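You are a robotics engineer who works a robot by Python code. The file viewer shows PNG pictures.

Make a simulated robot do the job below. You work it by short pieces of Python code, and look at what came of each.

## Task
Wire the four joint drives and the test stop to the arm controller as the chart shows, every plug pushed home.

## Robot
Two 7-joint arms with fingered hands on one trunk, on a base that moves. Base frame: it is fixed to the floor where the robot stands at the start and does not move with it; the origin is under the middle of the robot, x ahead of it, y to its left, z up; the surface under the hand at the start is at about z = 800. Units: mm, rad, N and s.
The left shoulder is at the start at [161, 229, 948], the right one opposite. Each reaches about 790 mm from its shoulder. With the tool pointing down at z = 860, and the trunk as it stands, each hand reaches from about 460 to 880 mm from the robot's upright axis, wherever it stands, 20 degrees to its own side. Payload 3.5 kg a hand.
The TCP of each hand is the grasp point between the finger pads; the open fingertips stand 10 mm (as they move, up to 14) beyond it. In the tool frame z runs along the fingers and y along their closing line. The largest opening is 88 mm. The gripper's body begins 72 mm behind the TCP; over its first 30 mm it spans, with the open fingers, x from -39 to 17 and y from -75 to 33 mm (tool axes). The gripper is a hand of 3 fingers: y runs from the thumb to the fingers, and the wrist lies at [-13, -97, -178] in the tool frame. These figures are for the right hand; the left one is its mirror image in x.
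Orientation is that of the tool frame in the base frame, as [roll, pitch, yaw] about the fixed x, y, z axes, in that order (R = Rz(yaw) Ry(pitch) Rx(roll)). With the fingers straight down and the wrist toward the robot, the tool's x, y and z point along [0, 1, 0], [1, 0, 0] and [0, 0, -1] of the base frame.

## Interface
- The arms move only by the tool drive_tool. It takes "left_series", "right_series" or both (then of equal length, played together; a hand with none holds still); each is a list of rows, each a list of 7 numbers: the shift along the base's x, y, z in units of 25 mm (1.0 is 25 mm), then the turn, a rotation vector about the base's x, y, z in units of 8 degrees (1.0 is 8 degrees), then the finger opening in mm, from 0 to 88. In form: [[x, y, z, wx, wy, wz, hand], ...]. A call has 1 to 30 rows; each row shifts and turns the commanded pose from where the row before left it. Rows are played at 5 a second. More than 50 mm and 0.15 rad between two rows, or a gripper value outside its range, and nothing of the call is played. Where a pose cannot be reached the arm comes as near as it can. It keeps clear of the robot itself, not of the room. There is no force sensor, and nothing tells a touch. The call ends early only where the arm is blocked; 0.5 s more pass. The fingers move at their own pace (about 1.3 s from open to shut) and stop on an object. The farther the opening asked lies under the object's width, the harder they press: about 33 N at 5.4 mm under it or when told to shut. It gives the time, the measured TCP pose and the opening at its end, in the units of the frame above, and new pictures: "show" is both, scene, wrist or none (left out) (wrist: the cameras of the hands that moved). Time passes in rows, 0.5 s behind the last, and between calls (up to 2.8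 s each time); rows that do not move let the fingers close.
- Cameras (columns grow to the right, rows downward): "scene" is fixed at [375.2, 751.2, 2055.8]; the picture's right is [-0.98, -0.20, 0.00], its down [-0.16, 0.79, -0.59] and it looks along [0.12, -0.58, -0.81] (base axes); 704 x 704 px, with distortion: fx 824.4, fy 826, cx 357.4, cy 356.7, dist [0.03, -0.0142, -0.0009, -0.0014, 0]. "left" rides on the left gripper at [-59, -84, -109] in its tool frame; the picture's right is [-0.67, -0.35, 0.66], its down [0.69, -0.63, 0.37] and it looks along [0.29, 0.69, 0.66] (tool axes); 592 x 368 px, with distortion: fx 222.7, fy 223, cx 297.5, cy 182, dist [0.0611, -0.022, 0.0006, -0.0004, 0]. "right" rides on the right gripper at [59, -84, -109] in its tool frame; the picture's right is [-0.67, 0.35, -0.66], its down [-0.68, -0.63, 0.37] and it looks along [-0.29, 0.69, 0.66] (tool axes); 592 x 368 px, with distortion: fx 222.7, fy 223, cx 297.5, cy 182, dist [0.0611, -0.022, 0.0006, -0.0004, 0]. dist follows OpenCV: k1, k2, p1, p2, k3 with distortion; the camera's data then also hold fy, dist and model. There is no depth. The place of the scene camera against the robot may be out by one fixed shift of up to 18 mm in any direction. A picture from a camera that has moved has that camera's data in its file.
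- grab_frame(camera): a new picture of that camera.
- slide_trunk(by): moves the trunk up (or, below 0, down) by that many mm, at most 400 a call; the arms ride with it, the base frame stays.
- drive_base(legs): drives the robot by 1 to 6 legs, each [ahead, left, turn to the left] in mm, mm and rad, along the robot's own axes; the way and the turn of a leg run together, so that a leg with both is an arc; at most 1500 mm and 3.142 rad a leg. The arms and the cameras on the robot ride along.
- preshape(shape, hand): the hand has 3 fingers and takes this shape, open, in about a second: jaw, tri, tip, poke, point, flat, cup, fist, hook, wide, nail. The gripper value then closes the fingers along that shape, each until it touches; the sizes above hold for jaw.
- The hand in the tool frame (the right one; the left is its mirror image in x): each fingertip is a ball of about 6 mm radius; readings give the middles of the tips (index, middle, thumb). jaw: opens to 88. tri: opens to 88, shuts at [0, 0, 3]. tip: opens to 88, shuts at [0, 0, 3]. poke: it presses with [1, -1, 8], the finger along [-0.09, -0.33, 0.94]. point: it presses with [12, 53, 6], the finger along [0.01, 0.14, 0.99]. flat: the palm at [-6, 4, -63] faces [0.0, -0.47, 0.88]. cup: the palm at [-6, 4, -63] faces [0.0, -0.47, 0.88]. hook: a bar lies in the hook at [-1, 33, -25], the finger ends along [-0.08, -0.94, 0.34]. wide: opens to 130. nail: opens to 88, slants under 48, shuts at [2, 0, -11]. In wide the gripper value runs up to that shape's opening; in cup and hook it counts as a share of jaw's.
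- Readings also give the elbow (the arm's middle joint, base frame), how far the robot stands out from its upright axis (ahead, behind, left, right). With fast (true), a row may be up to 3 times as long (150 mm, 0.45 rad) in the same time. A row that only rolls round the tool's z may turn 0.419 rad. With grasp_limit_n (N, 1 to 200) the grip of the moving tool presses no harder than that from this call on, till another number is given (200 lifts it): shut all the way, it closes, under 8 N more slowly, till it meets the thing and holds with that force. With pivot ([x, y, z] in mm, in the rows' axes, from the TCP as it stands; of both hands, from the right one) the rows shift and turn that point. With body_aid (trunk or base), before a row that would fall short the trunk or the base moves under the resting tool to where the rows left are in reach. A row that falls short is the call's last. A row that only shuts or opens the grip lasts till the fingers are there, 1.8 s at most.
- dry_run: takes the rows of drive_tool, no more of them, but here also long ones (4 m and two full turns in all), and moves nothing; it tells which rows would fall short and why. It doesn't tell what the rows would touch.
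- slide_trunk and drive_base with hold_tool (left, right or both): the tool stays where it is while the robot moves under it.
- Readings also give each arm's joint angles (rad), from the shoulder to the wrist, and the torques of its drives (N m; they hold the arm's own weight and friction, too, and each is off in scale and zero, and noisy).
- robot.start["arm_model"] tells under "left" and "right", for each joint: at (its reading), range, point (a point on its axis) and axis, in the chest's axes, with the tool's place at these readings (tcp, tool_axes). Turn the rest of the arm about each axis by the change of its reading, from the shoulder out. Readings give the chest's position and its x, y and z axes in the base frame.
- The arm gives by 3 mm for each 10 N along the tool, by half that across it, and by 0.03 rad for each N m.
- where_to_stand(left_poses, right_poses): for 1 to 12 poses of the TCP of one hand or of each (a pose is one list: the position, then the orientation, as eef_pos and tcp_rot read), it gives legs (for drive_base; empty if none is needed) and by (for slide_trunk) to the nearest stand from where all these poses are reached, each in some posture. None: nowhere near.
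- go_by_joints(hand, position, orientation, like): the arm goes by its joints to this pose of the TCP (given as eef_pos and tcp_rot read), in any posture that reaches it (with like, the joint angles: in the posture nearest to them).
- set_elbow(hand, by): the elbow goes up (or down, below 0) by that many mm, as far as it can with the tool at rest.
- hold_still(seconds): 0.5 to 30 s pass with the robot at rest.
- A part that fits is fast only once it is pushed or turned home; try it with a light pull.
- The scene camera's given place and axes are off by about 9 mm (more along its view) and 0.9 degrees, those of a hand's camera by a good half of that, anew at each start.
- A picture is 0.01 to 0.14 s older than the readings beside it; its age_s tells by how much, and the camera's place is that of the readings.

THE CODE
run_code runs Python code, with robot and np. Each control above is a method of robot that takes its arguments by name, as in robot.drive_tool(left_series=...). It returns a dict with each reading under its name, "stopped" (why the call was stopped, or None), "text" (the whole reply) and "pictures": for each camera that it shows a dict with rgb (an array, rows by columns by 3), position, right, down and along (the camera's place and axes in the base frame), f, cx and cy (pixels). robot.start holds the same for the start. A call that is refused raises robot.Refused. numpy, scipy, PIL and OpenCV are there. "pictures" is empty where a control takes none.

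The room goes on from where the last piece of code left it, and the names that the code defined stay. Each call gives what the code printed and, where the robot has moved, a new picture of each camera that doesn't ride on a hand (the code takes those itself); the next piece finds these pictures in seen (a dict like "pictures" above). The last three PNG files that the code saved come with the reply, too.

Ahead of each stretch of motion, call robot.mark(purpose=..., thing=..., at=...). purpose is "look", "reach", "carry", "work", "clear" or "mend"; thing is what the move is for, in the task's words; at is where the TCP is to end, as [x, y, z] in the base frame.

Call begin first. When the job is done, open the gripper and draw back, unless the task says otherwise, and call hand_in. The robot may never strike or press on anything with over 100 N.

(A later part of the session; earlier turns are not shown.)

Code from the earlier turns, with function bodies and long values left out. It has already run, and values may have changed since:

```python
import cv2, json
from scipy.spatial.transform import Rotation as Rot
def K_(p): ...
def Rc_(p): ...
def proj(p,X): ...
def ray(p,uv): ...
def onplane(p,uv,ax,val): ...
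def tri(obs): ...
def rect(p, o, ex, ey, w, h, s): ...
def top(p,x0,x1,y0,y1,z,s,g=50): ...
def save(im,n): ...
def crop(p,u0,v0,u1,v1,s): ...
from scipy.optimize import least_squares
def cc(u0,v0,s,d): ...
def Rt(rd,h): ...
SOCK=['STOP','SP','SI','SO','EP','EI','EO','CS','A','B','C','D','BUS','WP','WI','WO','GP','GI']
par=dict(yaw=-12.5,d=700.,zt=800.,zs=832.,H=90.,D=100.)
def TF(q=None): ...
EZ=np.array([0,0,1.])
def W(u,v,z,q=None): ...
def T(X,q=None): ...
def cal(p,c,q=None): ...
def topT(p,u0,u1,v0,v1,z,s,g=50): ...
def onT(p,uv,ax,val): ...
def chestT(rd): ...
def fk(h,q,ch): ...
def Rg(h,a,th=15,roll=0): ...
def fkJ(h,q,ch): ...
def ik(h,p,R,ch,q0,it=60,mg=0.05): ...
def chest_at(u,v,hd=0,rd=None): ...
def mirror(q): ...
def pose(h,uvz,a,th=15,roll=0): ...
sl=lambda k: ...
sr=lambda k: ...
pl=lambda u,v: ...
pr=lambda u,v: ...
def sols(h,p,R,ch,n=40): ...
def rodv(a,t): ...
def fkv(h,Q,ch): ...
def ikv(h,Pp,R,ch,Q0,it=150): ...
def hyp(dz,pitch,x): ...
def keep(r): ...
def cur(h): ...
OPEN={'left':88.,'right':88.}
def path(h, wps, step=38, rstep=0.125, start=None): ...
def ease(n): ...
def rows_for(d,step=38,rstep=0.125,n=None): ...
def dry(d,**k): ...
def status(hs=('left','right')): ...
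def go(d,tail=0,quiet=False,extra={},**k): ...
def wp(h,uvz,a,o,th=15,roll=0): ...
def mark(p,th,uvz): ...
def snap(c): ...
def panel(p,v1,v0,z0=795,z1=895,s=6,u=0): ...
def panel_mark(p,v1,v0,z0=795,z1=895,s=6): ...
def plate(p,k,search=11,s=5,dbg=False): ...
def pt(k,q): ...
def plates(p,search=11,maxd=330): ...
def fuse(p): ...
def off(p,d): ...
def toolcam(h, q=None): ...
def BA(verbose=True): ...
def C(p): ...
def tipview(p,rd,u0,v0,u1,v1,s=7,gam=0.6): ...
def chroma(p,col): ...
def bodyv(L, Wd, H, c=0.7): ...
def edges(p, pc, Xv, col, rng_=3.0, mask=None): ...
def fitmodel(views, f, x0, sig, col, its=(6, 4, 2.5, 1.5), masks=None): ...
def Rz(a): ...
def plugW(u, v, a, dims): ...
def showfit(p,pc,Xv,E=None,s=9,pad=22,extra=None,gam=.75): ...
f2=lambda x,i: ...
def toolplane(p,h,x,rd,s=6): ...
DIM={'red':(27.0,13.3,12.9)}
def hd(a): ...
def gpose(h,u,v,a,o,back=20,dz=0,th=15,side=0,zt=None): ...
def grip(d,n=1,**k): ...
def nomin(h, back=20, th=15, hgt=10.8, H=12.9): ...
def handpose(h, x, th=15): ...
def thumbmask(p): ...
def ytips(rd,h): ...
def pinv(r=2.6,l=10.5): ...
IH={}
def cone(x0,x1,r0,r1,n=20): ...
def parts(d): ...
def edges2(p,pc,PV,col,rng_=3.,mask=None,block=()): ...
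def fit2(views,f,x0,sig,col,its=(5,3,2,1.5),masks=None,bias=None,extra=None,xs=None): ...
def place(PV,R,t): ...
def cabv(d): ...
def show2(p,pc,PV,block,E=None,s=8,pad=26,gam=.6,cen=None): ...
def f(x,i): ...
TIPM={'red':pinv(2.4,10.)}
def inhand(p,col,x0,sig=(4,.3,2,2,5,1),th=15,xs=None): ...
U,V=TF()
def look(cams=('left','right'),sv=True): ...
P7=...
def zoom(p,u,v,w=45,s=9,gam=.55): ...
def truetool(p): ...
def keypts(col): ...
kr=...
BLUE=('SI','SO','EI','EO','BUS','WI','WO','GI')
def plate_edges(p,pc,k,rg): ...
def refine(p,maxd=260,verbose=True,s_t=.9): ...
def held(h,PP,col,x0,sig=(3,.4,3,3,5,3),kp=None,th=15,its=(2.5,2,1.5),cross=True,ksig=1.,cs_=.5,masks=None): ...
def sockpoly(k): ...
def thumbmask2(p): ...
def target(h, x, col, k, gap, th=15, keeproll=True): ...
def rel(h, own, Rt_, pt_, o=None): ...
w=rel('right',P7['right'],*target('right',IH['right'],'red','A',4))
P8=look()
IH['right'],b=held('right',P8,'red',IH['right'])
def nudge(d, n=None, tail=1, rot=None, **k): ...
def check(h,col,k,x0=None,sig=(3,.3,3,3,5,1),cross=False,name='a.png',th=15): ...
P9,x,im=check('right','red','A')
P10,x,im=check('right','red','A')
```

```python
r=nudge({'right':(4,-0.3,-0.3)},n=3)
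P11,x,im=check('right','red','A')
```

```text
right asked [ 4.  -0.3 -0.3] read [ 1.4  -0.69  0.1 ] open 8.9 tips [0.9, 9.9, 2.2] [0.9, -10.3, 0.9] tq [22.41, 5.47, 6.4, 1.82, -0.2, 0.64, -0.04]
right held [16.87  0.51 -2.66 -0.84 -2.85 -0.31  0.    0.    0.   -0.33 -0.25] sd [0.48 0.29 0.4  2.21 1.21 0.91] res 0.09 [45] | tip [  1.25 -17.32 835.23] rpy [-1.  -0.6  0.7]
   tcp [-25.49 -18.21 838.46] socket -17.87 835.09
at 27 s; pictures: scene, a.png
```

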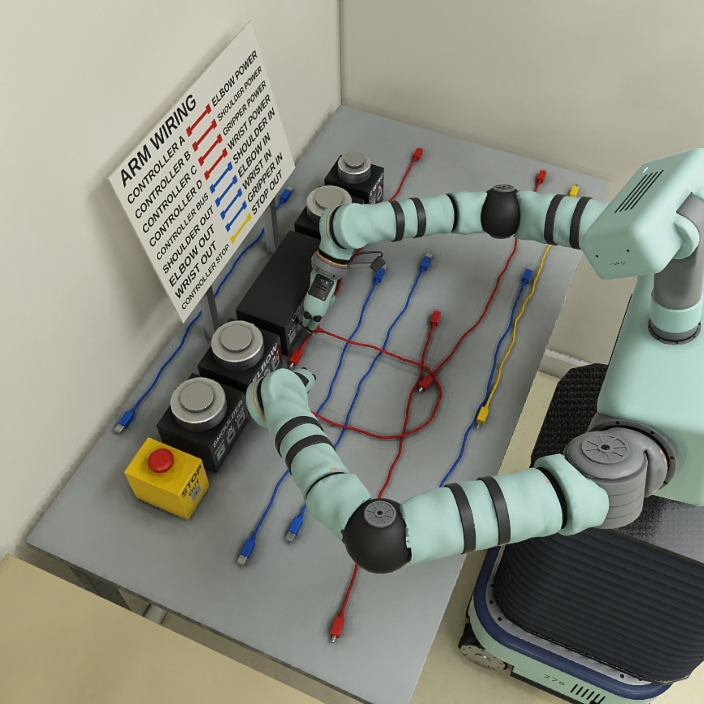

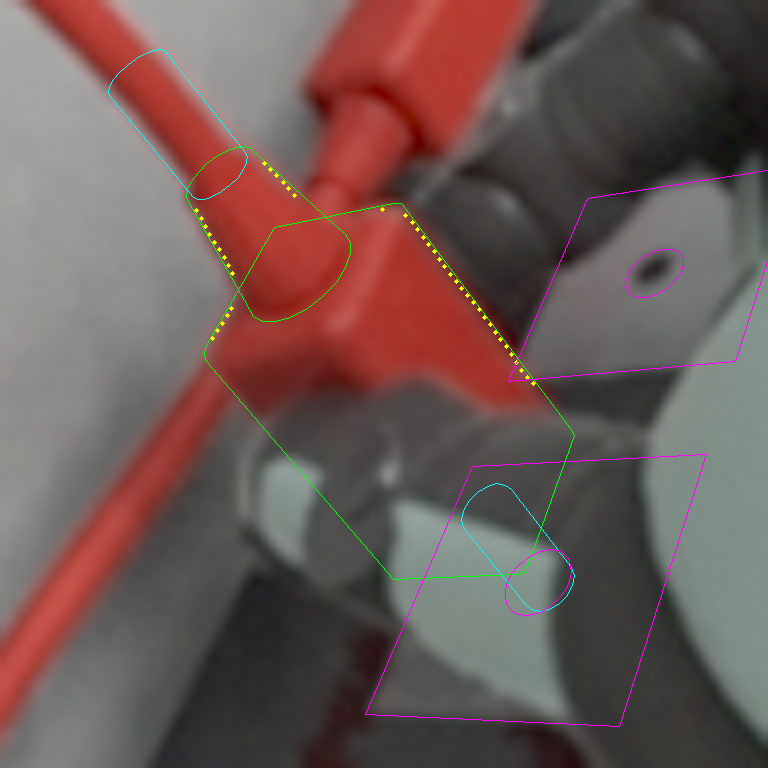

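```python
P11b,x,im=check('right','red','A')
print(P11['right']['raw'][0],P11b['right']['raw'][0],P11['right']['age_s'])
save(np.hstack([zoom(P10['right']['right'] if False else P10['right'],295,232),zoom(P11b['right'],295,232)]),'b.png')
```

```text
right held [16.9   0.51 -2.65 -0.95 -2.89 -0.34  0.    0.    0.   -0.33 -0.25] sd [0.48 0.29 0.4  2.2  1.21 0.91] res 0.09 [45] | tip [  1.28 -17.32 835.24] rpy [-1.1 -0.6  0.6]
   tcp [-25.49 -18.21 838.47] socket -17.87 835.09
[ 535.6 -236.9  931.9] [ 535.6 -236.9  931.9] 0.027
at 27 s; pictures: a.png, b.png
```

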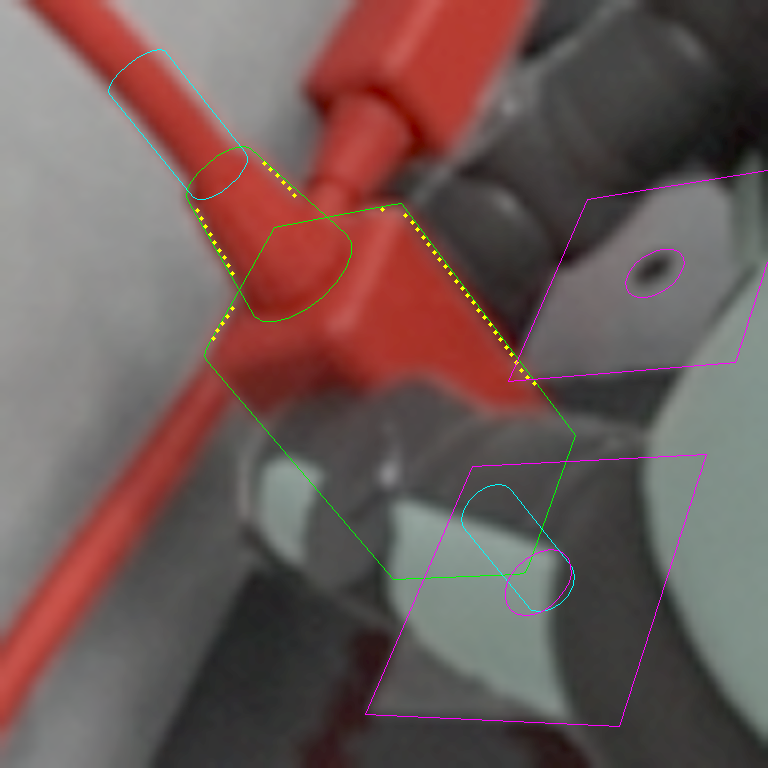

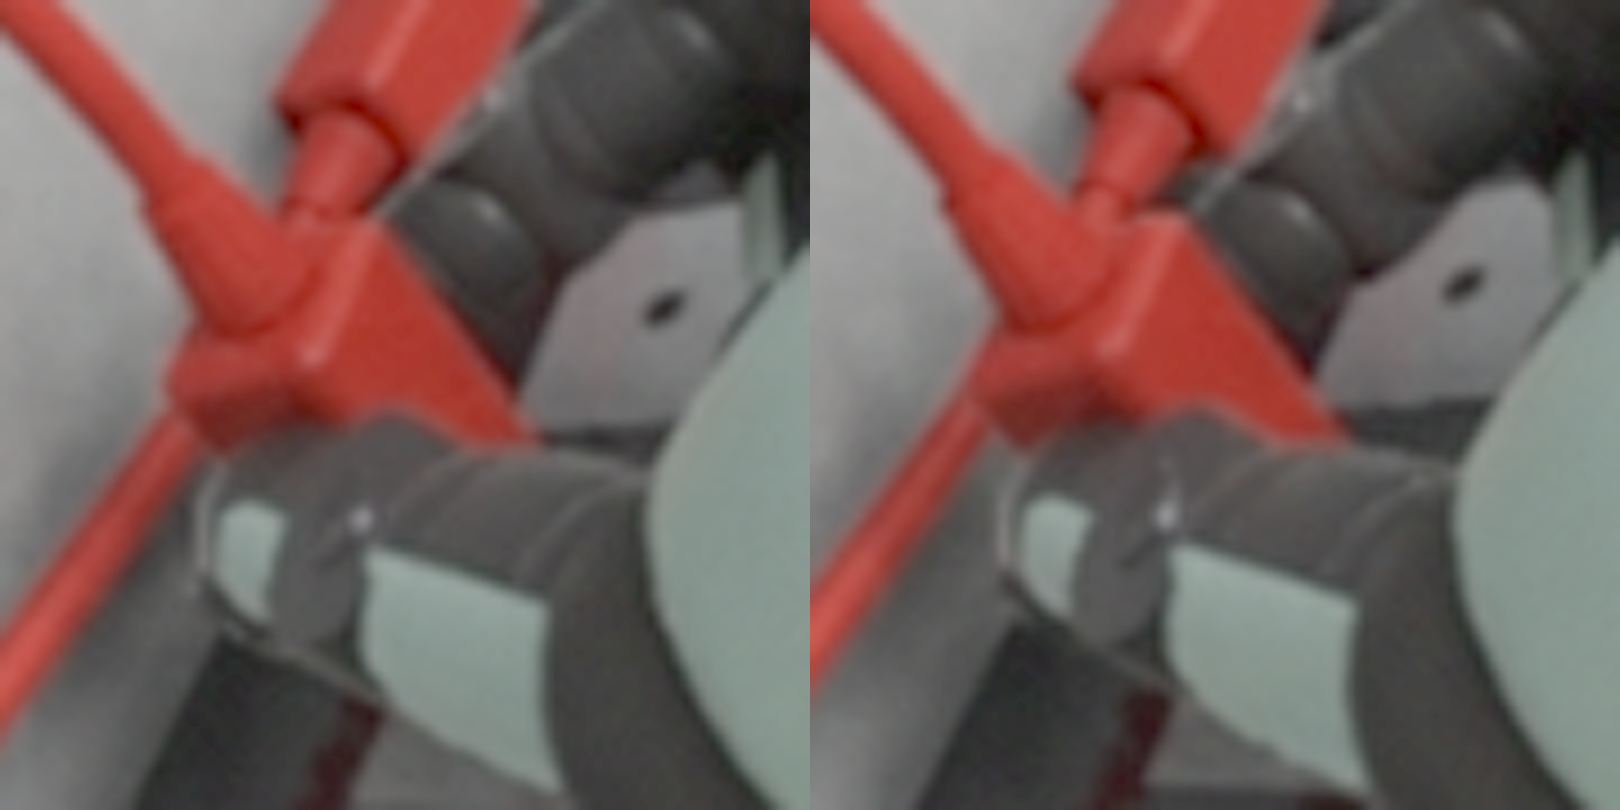

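```python
r=nudge({'right':(3,0,0)},n=2)
P12,x,im=check('right','red','A')
```

```text
right asked [3 0 0] read [ 3.5   1.26 -2.6 ] open 9.2 tips [0.9, 9.9, 2.2] [1.9, -9.9, 2.1] tq [22.3, 7.23, 6.54, 1.18, -0.7, 0.61, -0.12]
right held [15.98  0.53 -2.89 -0.76 -2.43 -0.57  0.    0.    0.   -0.37 -0.25] sd [0.47 0.29 0.41 2.06 1.21 0.92] res 0.1 [44] | tip [  2.79 -16.69 834.51] rpy [-0.9 -0.2  0.6]
   tcp [-23.05 -17.65 838.  ] socket -17.87 835.09
at 28 s; pictures: scene, a.png
```

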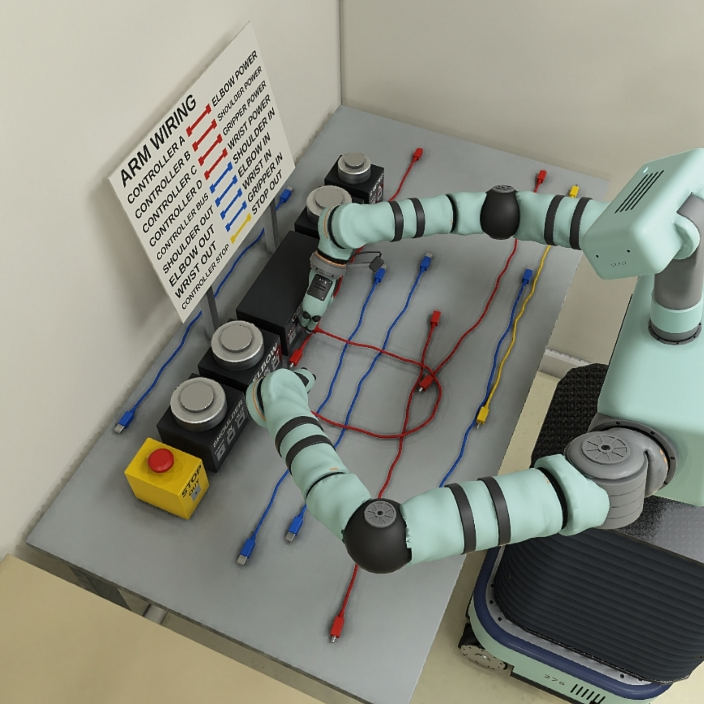

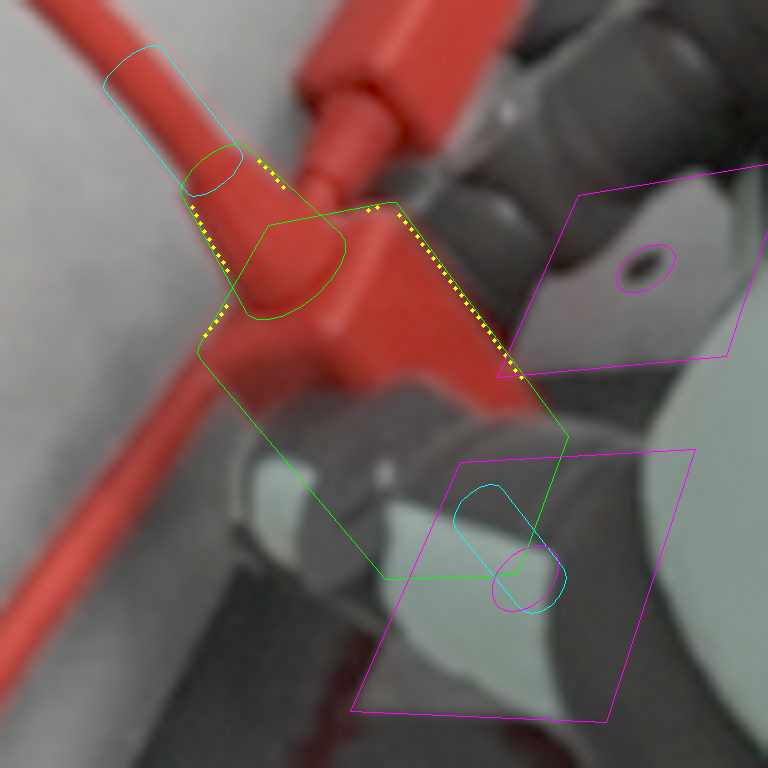

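```python
def force(h,rd,rd0):
    R,p,pts,J=fkJ(h,rd[h+'_joint angles'],chestT(rd)); dt=np.array(rd[h+'_joint torques'])-np.array(rd0[h+'_joint torques'])
    w=1/np.array([1.,1.,.6,.6,.12,.12,.08]); A=(J[:3].T/1000)*w[:,None]
    F=np.linalg.solve(A.T@A+np.eye(3)/30**2,A.T@(dt*w)); return T(F+W(0,0,0)).round(1)
for PP in (P9,P11,P12): print(force('right',PP['right']['rd'],P10['right']['rd']))
mark('mend','red plug for ELBOW POWER',(-62,165,828))
r=go({'left':[wp('left',(-62,165,828),hd(22),5,th=8)]},step=10,rstep=.09)
P13=look(sv=False)
for p in P13.values(): refine(p)
save(crop(P13['left'],0,0,592,368,2.5),'left.png')
x,im=held('right',P13,'red',IH['right']-[1.5,0,0,0,0,0]); save(im,'a.png')
c=proj(C(P13['left']),pt('A',par)); save(zoom(P13['left'],*c,25,18),'b.png')
```

```text
[-0.2 -0.2 -0. ]
[ 3.2  0.3 -0.8]
[ 5.5 -1.2 -0.8]
left T [-62.4 165.1 827.8] open 4.2 elbow [-342.  404. 1099.] q [ 1.66  1.14 -1.59  1.52  2.2  -0.73 -0.53]
  err left [-0.4  0.1 -0.2] [-0.2  0.1  0.1]
left refined [ 0.11 -0.17  0.23] [-0.    0.01 -0.02] n 78 / 85 ['EI', 'SI', 'SO'] res 0.13
right refined [0.06 0.84 0.14] [ 0.08  0.03 -0.16] n 167 / 183 ['A', 'B', 'C', 'CS', 'EI', 'EO'] res 0.14
right held [15.92  0.41 -2.86 -0.54 -3.17 -1.39  0.11  0.   -0.02 -0.37  0.01] sd [0.3  0.32 0.38 1.99 0.82 0.68] res 0.22 [45, 21] | tip [  3.16 -16.73 834.57] rpy [-0.7 -0.9 -0.2]
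at 29 s; pictures: scene, left.png, a.png, b.png
```

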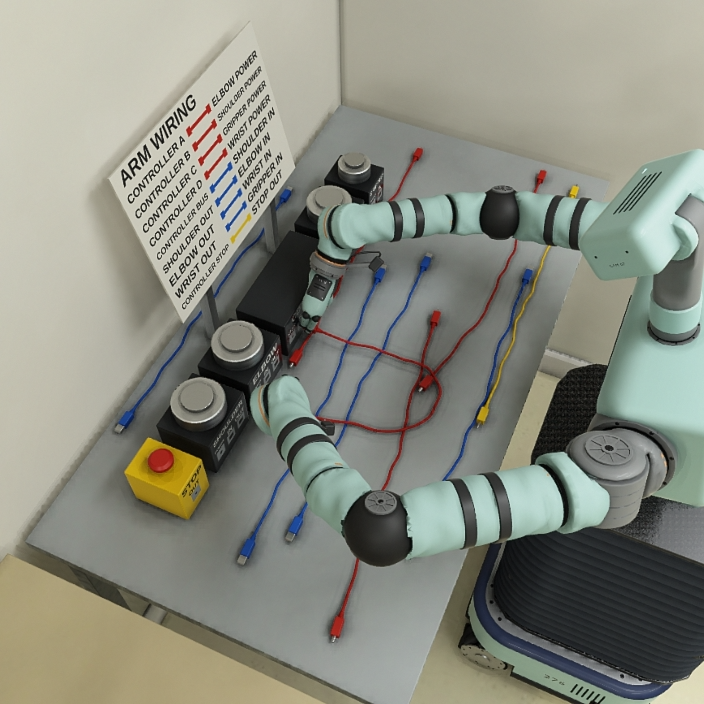

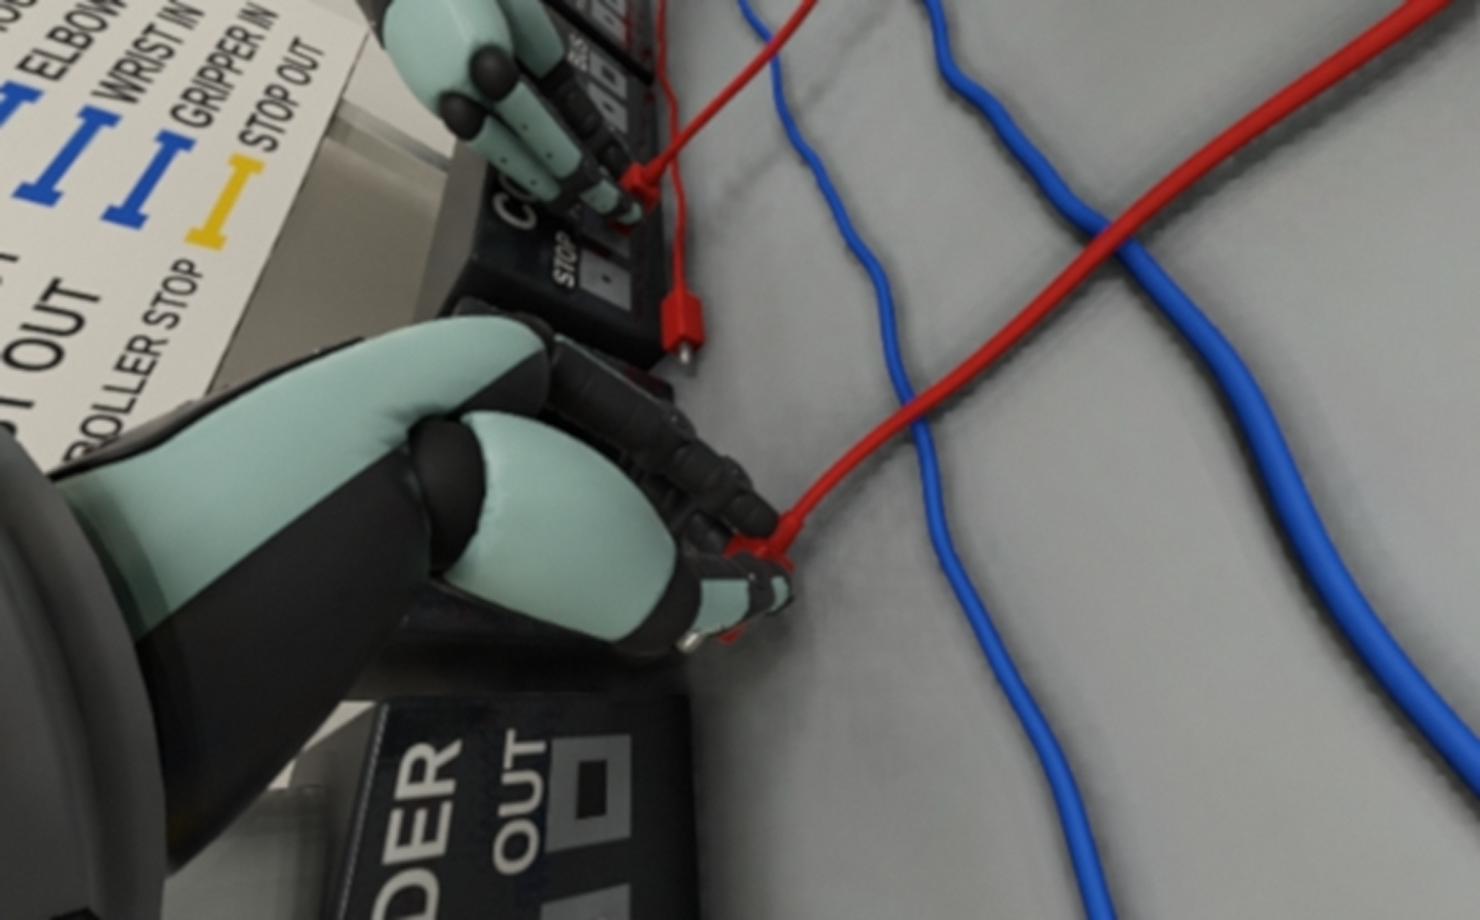

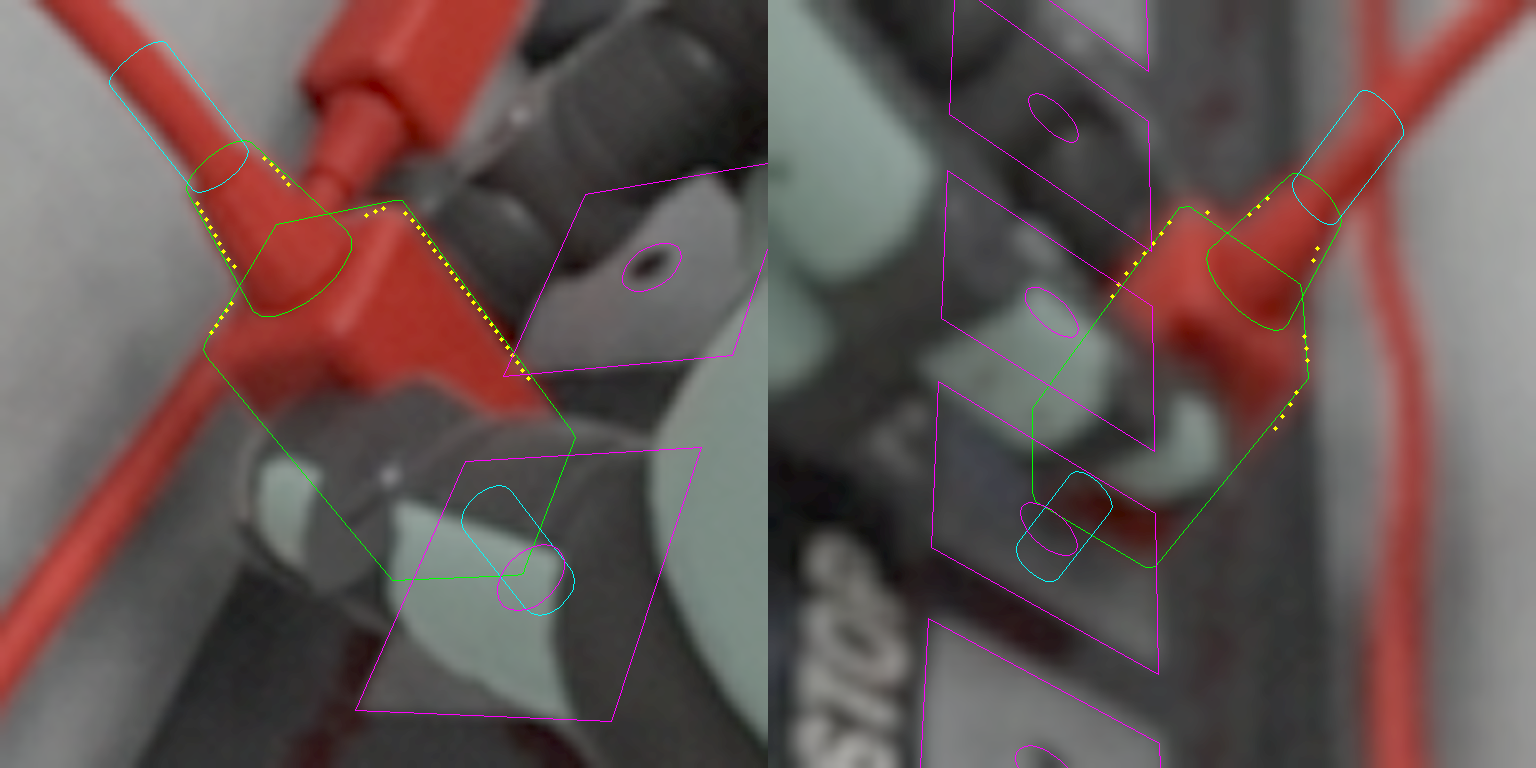

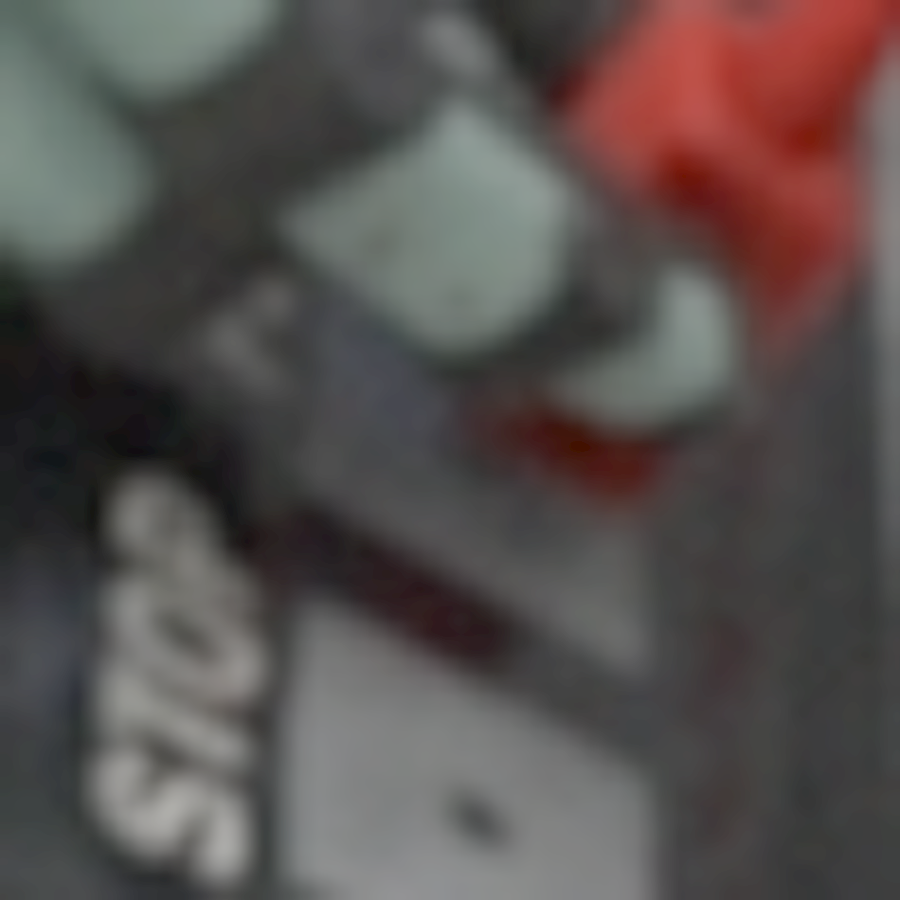

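```python
rd0=P10['right']['rd']
mark('work','red plug into CONTROLLER A',(-18,-18,838))
r=nudge({'right':(4,-0.3,0)},n=2); print(force('right',r,rd0))
P14,x,im=check('right','red','A',x0=IH['right']-[1.5,0,0,0,0,0],cross=True)
```

```text
right asked [ 4.  -0.3  0. ] read [ 0.56 -0.17  2.6 ] open 9.3 tips [0.9, 9.9, 2.2] [2.9, -9.6, 2.2] tq [23.0, 9.77, 6.82, -0.34, -1.85, 0.85, -0.23]
[12.2 -2.8 -1.4]
right held [15.34  0.51 -3.5  -1.58 -1.12 -0.87  0.11 -0.04  0.12 -0.25  0.01] sd [0.29 0.25 0.34 2.17 0.68 0.53] res 0.68 [43, 23] | tip [  4.94 -16.7  834.33] rpy [-1.7  1.2  0.4]
   tcp [-20.22 -17.61 838.67] socket -17.87 835.09
at 30 s; pictures: scene, a.png
```

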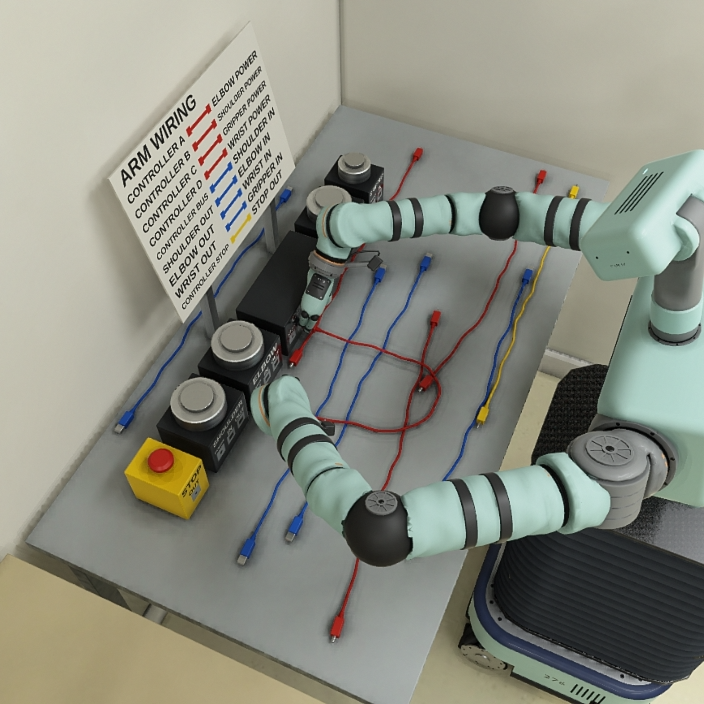

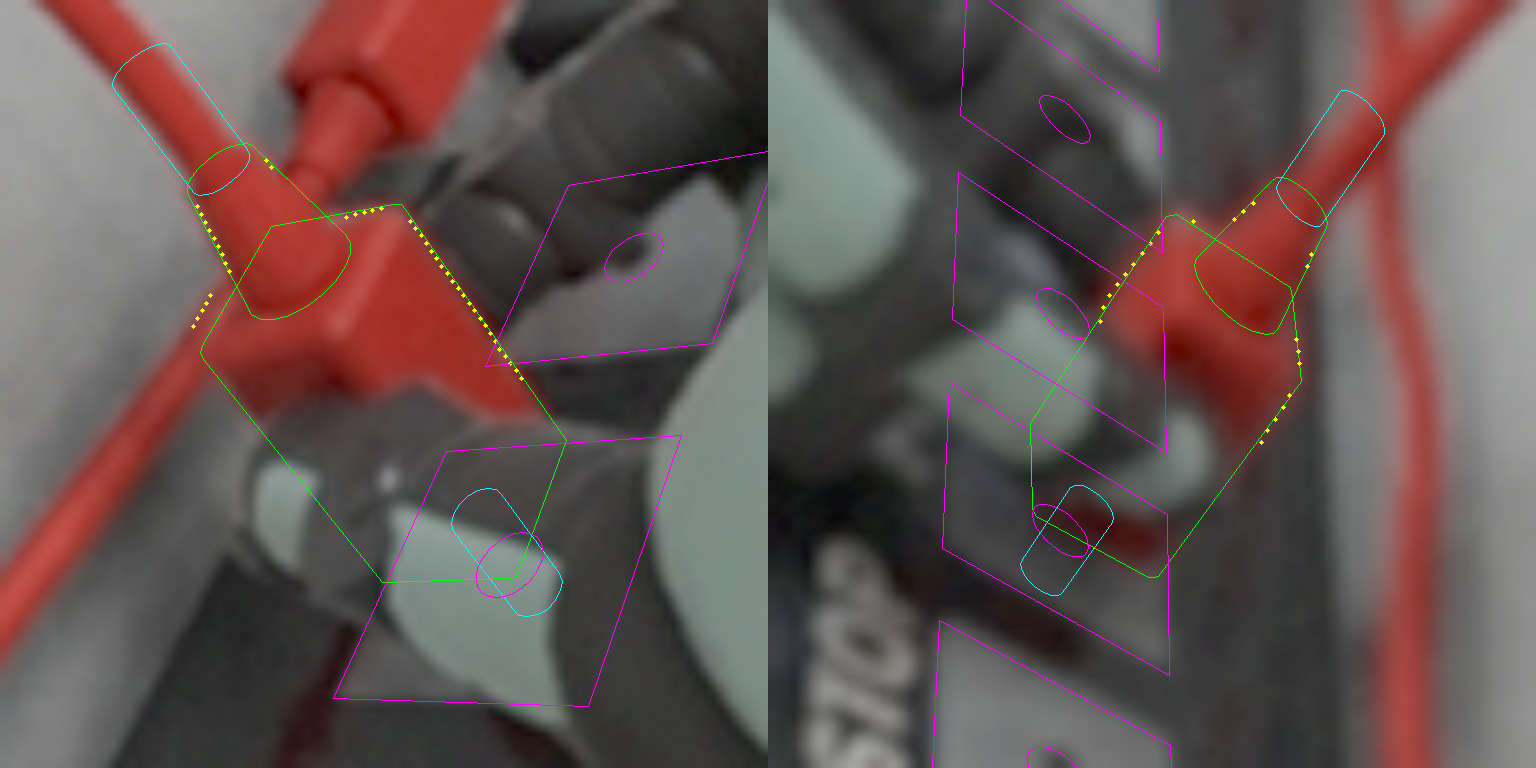

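```python
r=nudge({'right':(5,0,0)},n=3); print(force('right',r,rd0))
P15,x,im=check('right','red','A',x0=IH['right']-[2.5,0,0,0,0,0],cross=True)
```

```text
right asked [5 0 0] read [ 4.82 -0.38  0.3 ] open 9.4 tips [1.0, 9.1, 2.6] [2.9, -9.6, 2.2] tq [24.23, 9.03, 6.56, -0.6, -2.11, 1.59, -0.37]
[17.6  0.5 -3.2]
right held [15.07  0.37 -3.61 -2.5  -0.85 -1.24  0.29  0.05  0.03 -0.23  0.07] sd [0.28 0.24 0.33 2.2  0.66 0.53] res 0.14 [38, 23] | tip [  9.06 -16.6  834.37] rpy [-2.6  1.6  0. ]
   tcp [-15.82 -17.3  838.9 ] socket -17.87 835.09
at 31 s; pictures: scene, a.png
```

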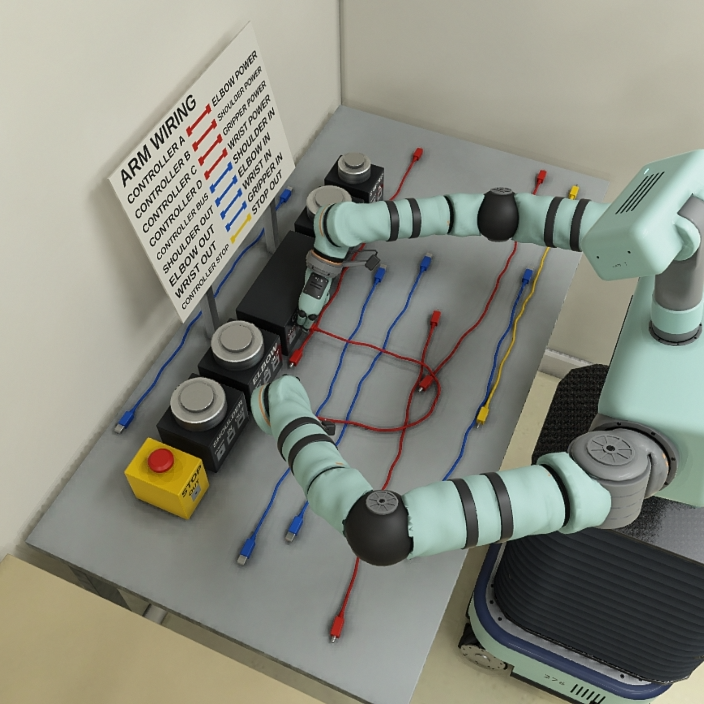

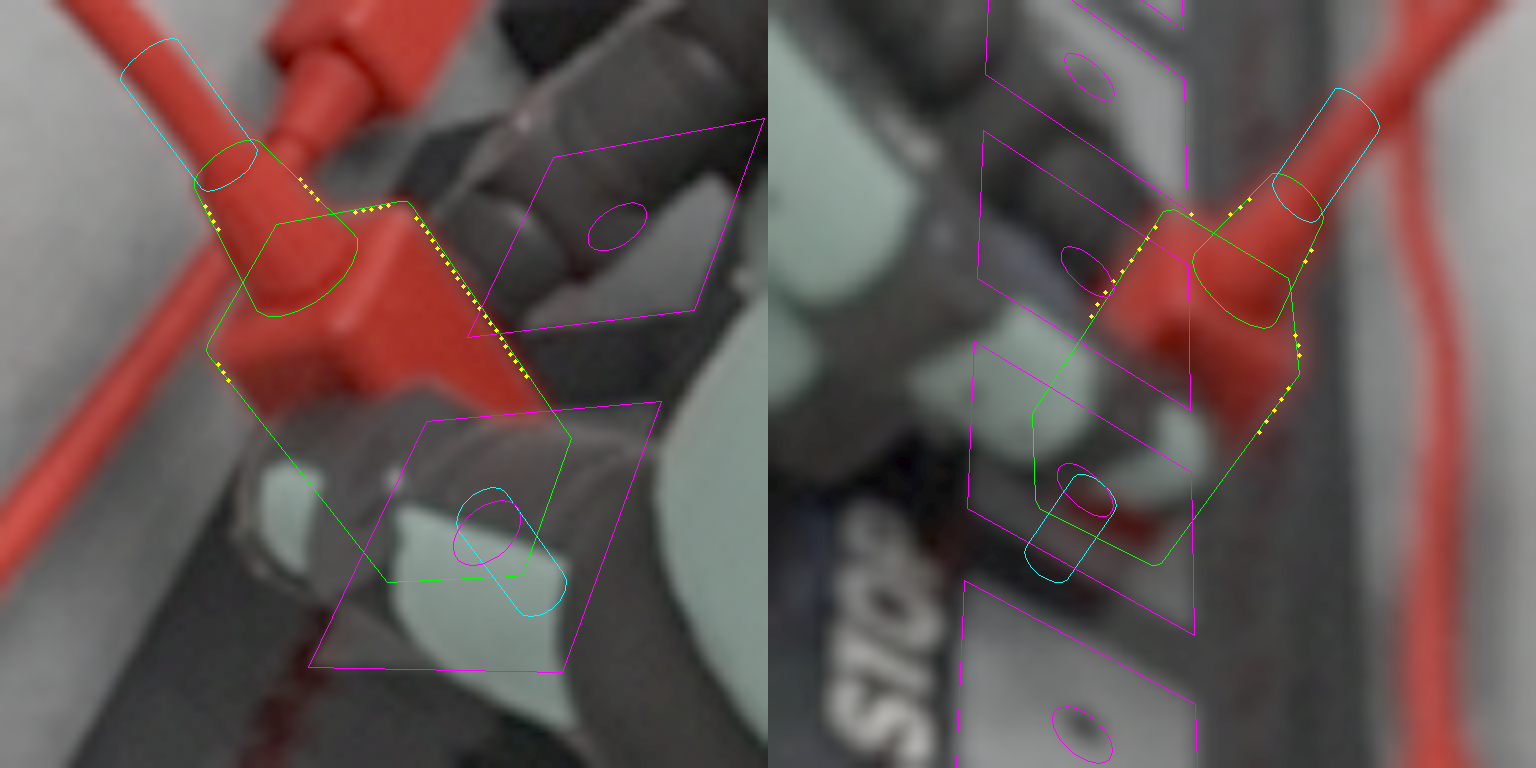

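```python
r=nudge({'right':(3,0,0)},n=2); print(force('right',r,rd0))
P16,x,im=check('right','red','A',x0=IH['right']-[2.5,0,0,0,0,0],cross=True)
```

```text
right asked [3 0 0] read [4.01 0.45 0.  ] open 9.7 tips [1.7, 9.9, 2.7] [5.3, -10.0, 2.2] tq [24.14, 10.33, 6.61, -0.7, -2.59, 1.67, -0.39]
[20.1 -0.6 -3.4]
right held [12.74  0.5  -3.79 -2.41 -1.01 -1.31  0.18 -0.    0.11 -0.24  0.05] sd [0.27 0.24 0.33 2.17 0.62 0.52] res 0.1 [38, 25] | tip [  9.05 -16.89 834.55] rpy [-2.5  1.4  0. ]
   tcp [-13.49 -17.68 839.12] socket -17.87 835.09
at 32 s; pictures: scene, a.png
```

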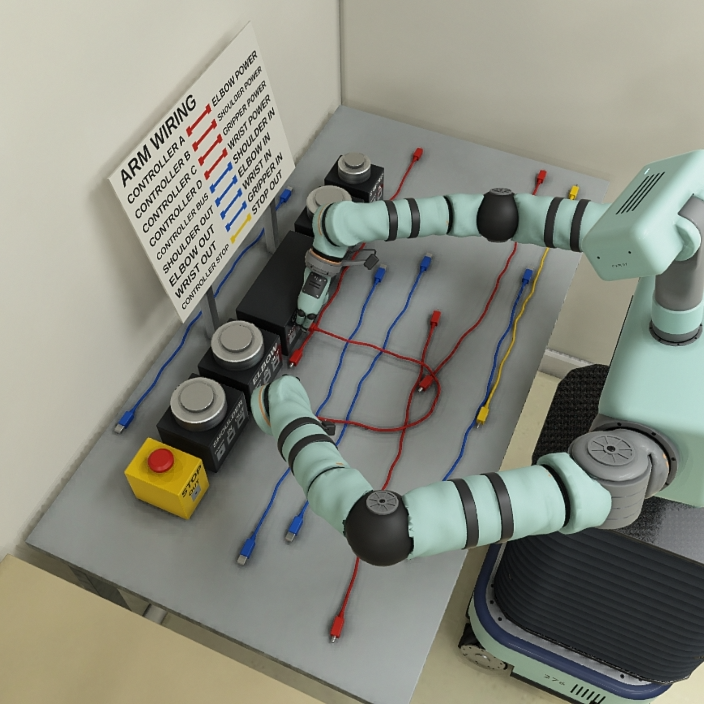

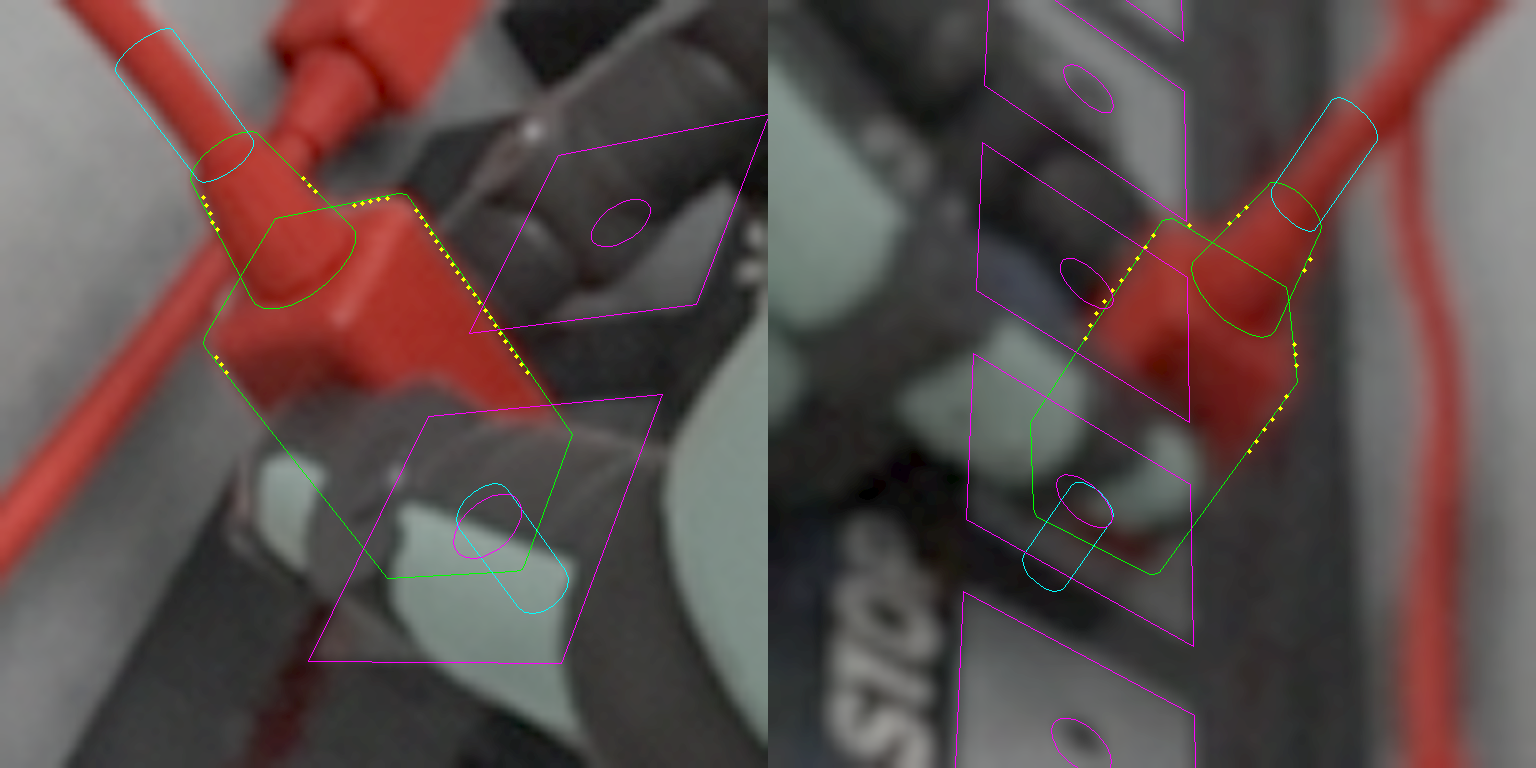

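```python
r=nudge({'right':(-11,0,0)},n=3); print(force('right',r,rd0))
P17,x,im=check('right','red','A',x0=IH['right']-[2.5,0,0,0,0,0],cross=True)
```

```text
right asked [-11   0   0] read [-5.59 -1.56 -1.8 ] open 9.2 tips [0.7, 10.4, 2.6] [1.6, -9.3, 2.7] tq [18.8, 3.65, 4.27, 3.17, 0.72, -0.28, 0.18]
[-5.8 -0.2 -3.8]
right held [16.51  0.58 -1.82 -1.89 -4.17  0.09  0.29 -0.08  0.41 -0.23  0.06] sd [0.28 0.24 0.34 2.11 0.67 0.53] res 0.13 [38, 22] | tip [  8.54 -17.57 835.51] rpy [-2.1 -2.1  1.1]
   tcp [-17.88 -18.62 837.57] socket -17.87 835.09
at 33 s; pictures: scene, a.png
```

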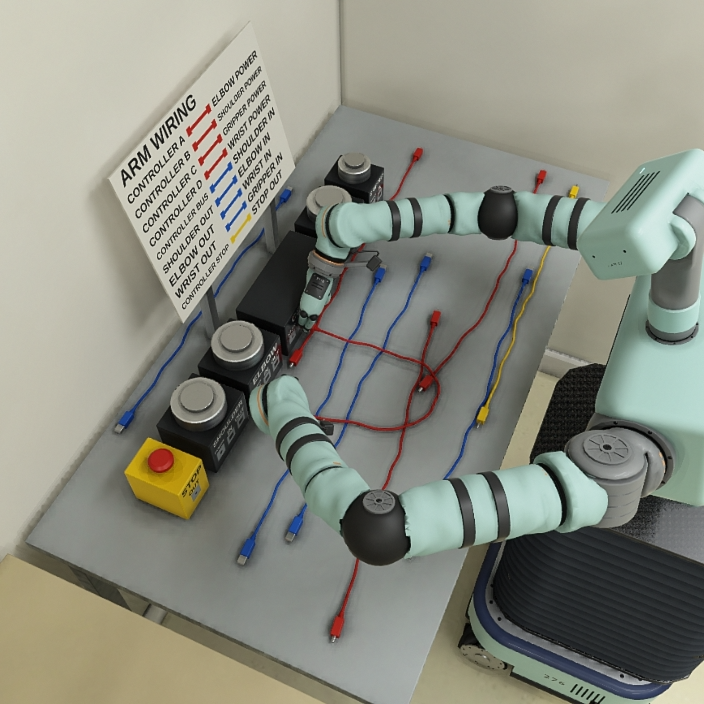

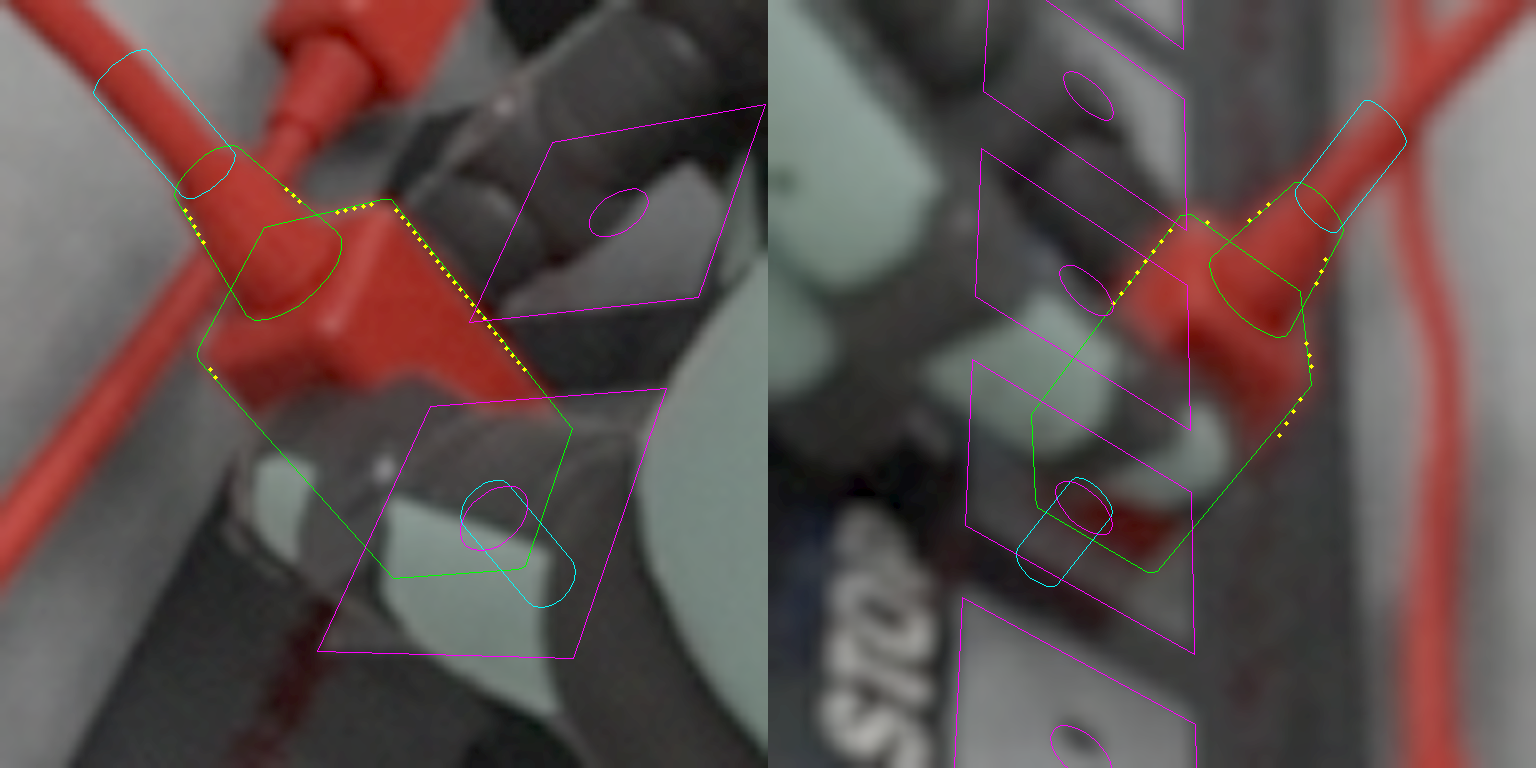

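```python
mark('clear','red plug in CONTROLLER A',(-45,-45,875))
r=grip({'right':26})
r=go({'right':[wp('right',(-26,-19,858),U,26),wp('right',(-45,-45,880),hd(-12),26)]},step=12)
P18=look(sv=False)
for p in P18.values(): refine(p)
def seated(views,k,col,x0=(-1,0,0,0,0,0),sig=(3,.3,.3,5,2,2),masks=None,show=True):
    d=DIM[col]
    def f(x,i):
        R=Rz(par['yaw'])@Rot.from_euler('xyz',x[3:6],degrees=True).as_matrix(); t=W(x[0],par['v_'+k]+x[1],par['zs']+x[2])
        return C(views[i]),place(parts(d),R,t),place([cabv(d),TIPM[col]],R,t)
    x,E,e,sd=fit2(views,f,x0,sig,col,its=(3,2,1.5),masks=masks)
    print(k,'seated: front face u %.2f +-%.2f'%(x[0],sd[0]),x[1:].round(1),'res',round(e,2),[len(k_) for k_ in E])
    return x,np.hstack([show2(p,*f(x,i),E[i]) for i,p in enumerate(views)])
x,im=seated([P18['right'],P18['left']],'A','red'); save(im,'a.png')
save(np.hstack([zoom(p,*proj(C(p),W(-10,par['v_A'],835)),30,13) for p in (P18['right'],P18['left'])]),'b.png')
```

```text
right 27.7 [[0.1, 18.6, 3.0], [-7.6, -2.1, -42.0], [-0.3, -19.9, 2.3]] [-18.9 -18.8 837.6]
right T [-46.  -45.6 879.6] open 27.8 elbow [-293. -344. 1004.] q [ 1.43  0.67 -0.88  1.41  1.7  -1.28 -0.16]
  err right [-1.  -0.6 -0.4] [ 0.1 -0.4  0.1]
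left refined [ 0.44 -0.17 -0.39] [-0.    0.02 -0.02] n 74 / 81 ['EI', 'SI', 'SO'] res 0.1
right refined [ 0.41  0.54 -0.57] [ 0.1   0.01 -0.09] n 154 / 158 ['A', 'B', 'C', 'CS', 'D'] res 0.13
A seated: front face u -1.56 +-0.14 [-0.2  0.  -5.8 -2.7  0. ] res 0.25 [64, 52]
at 36 s; pictures: scene, a.png, b.png
```

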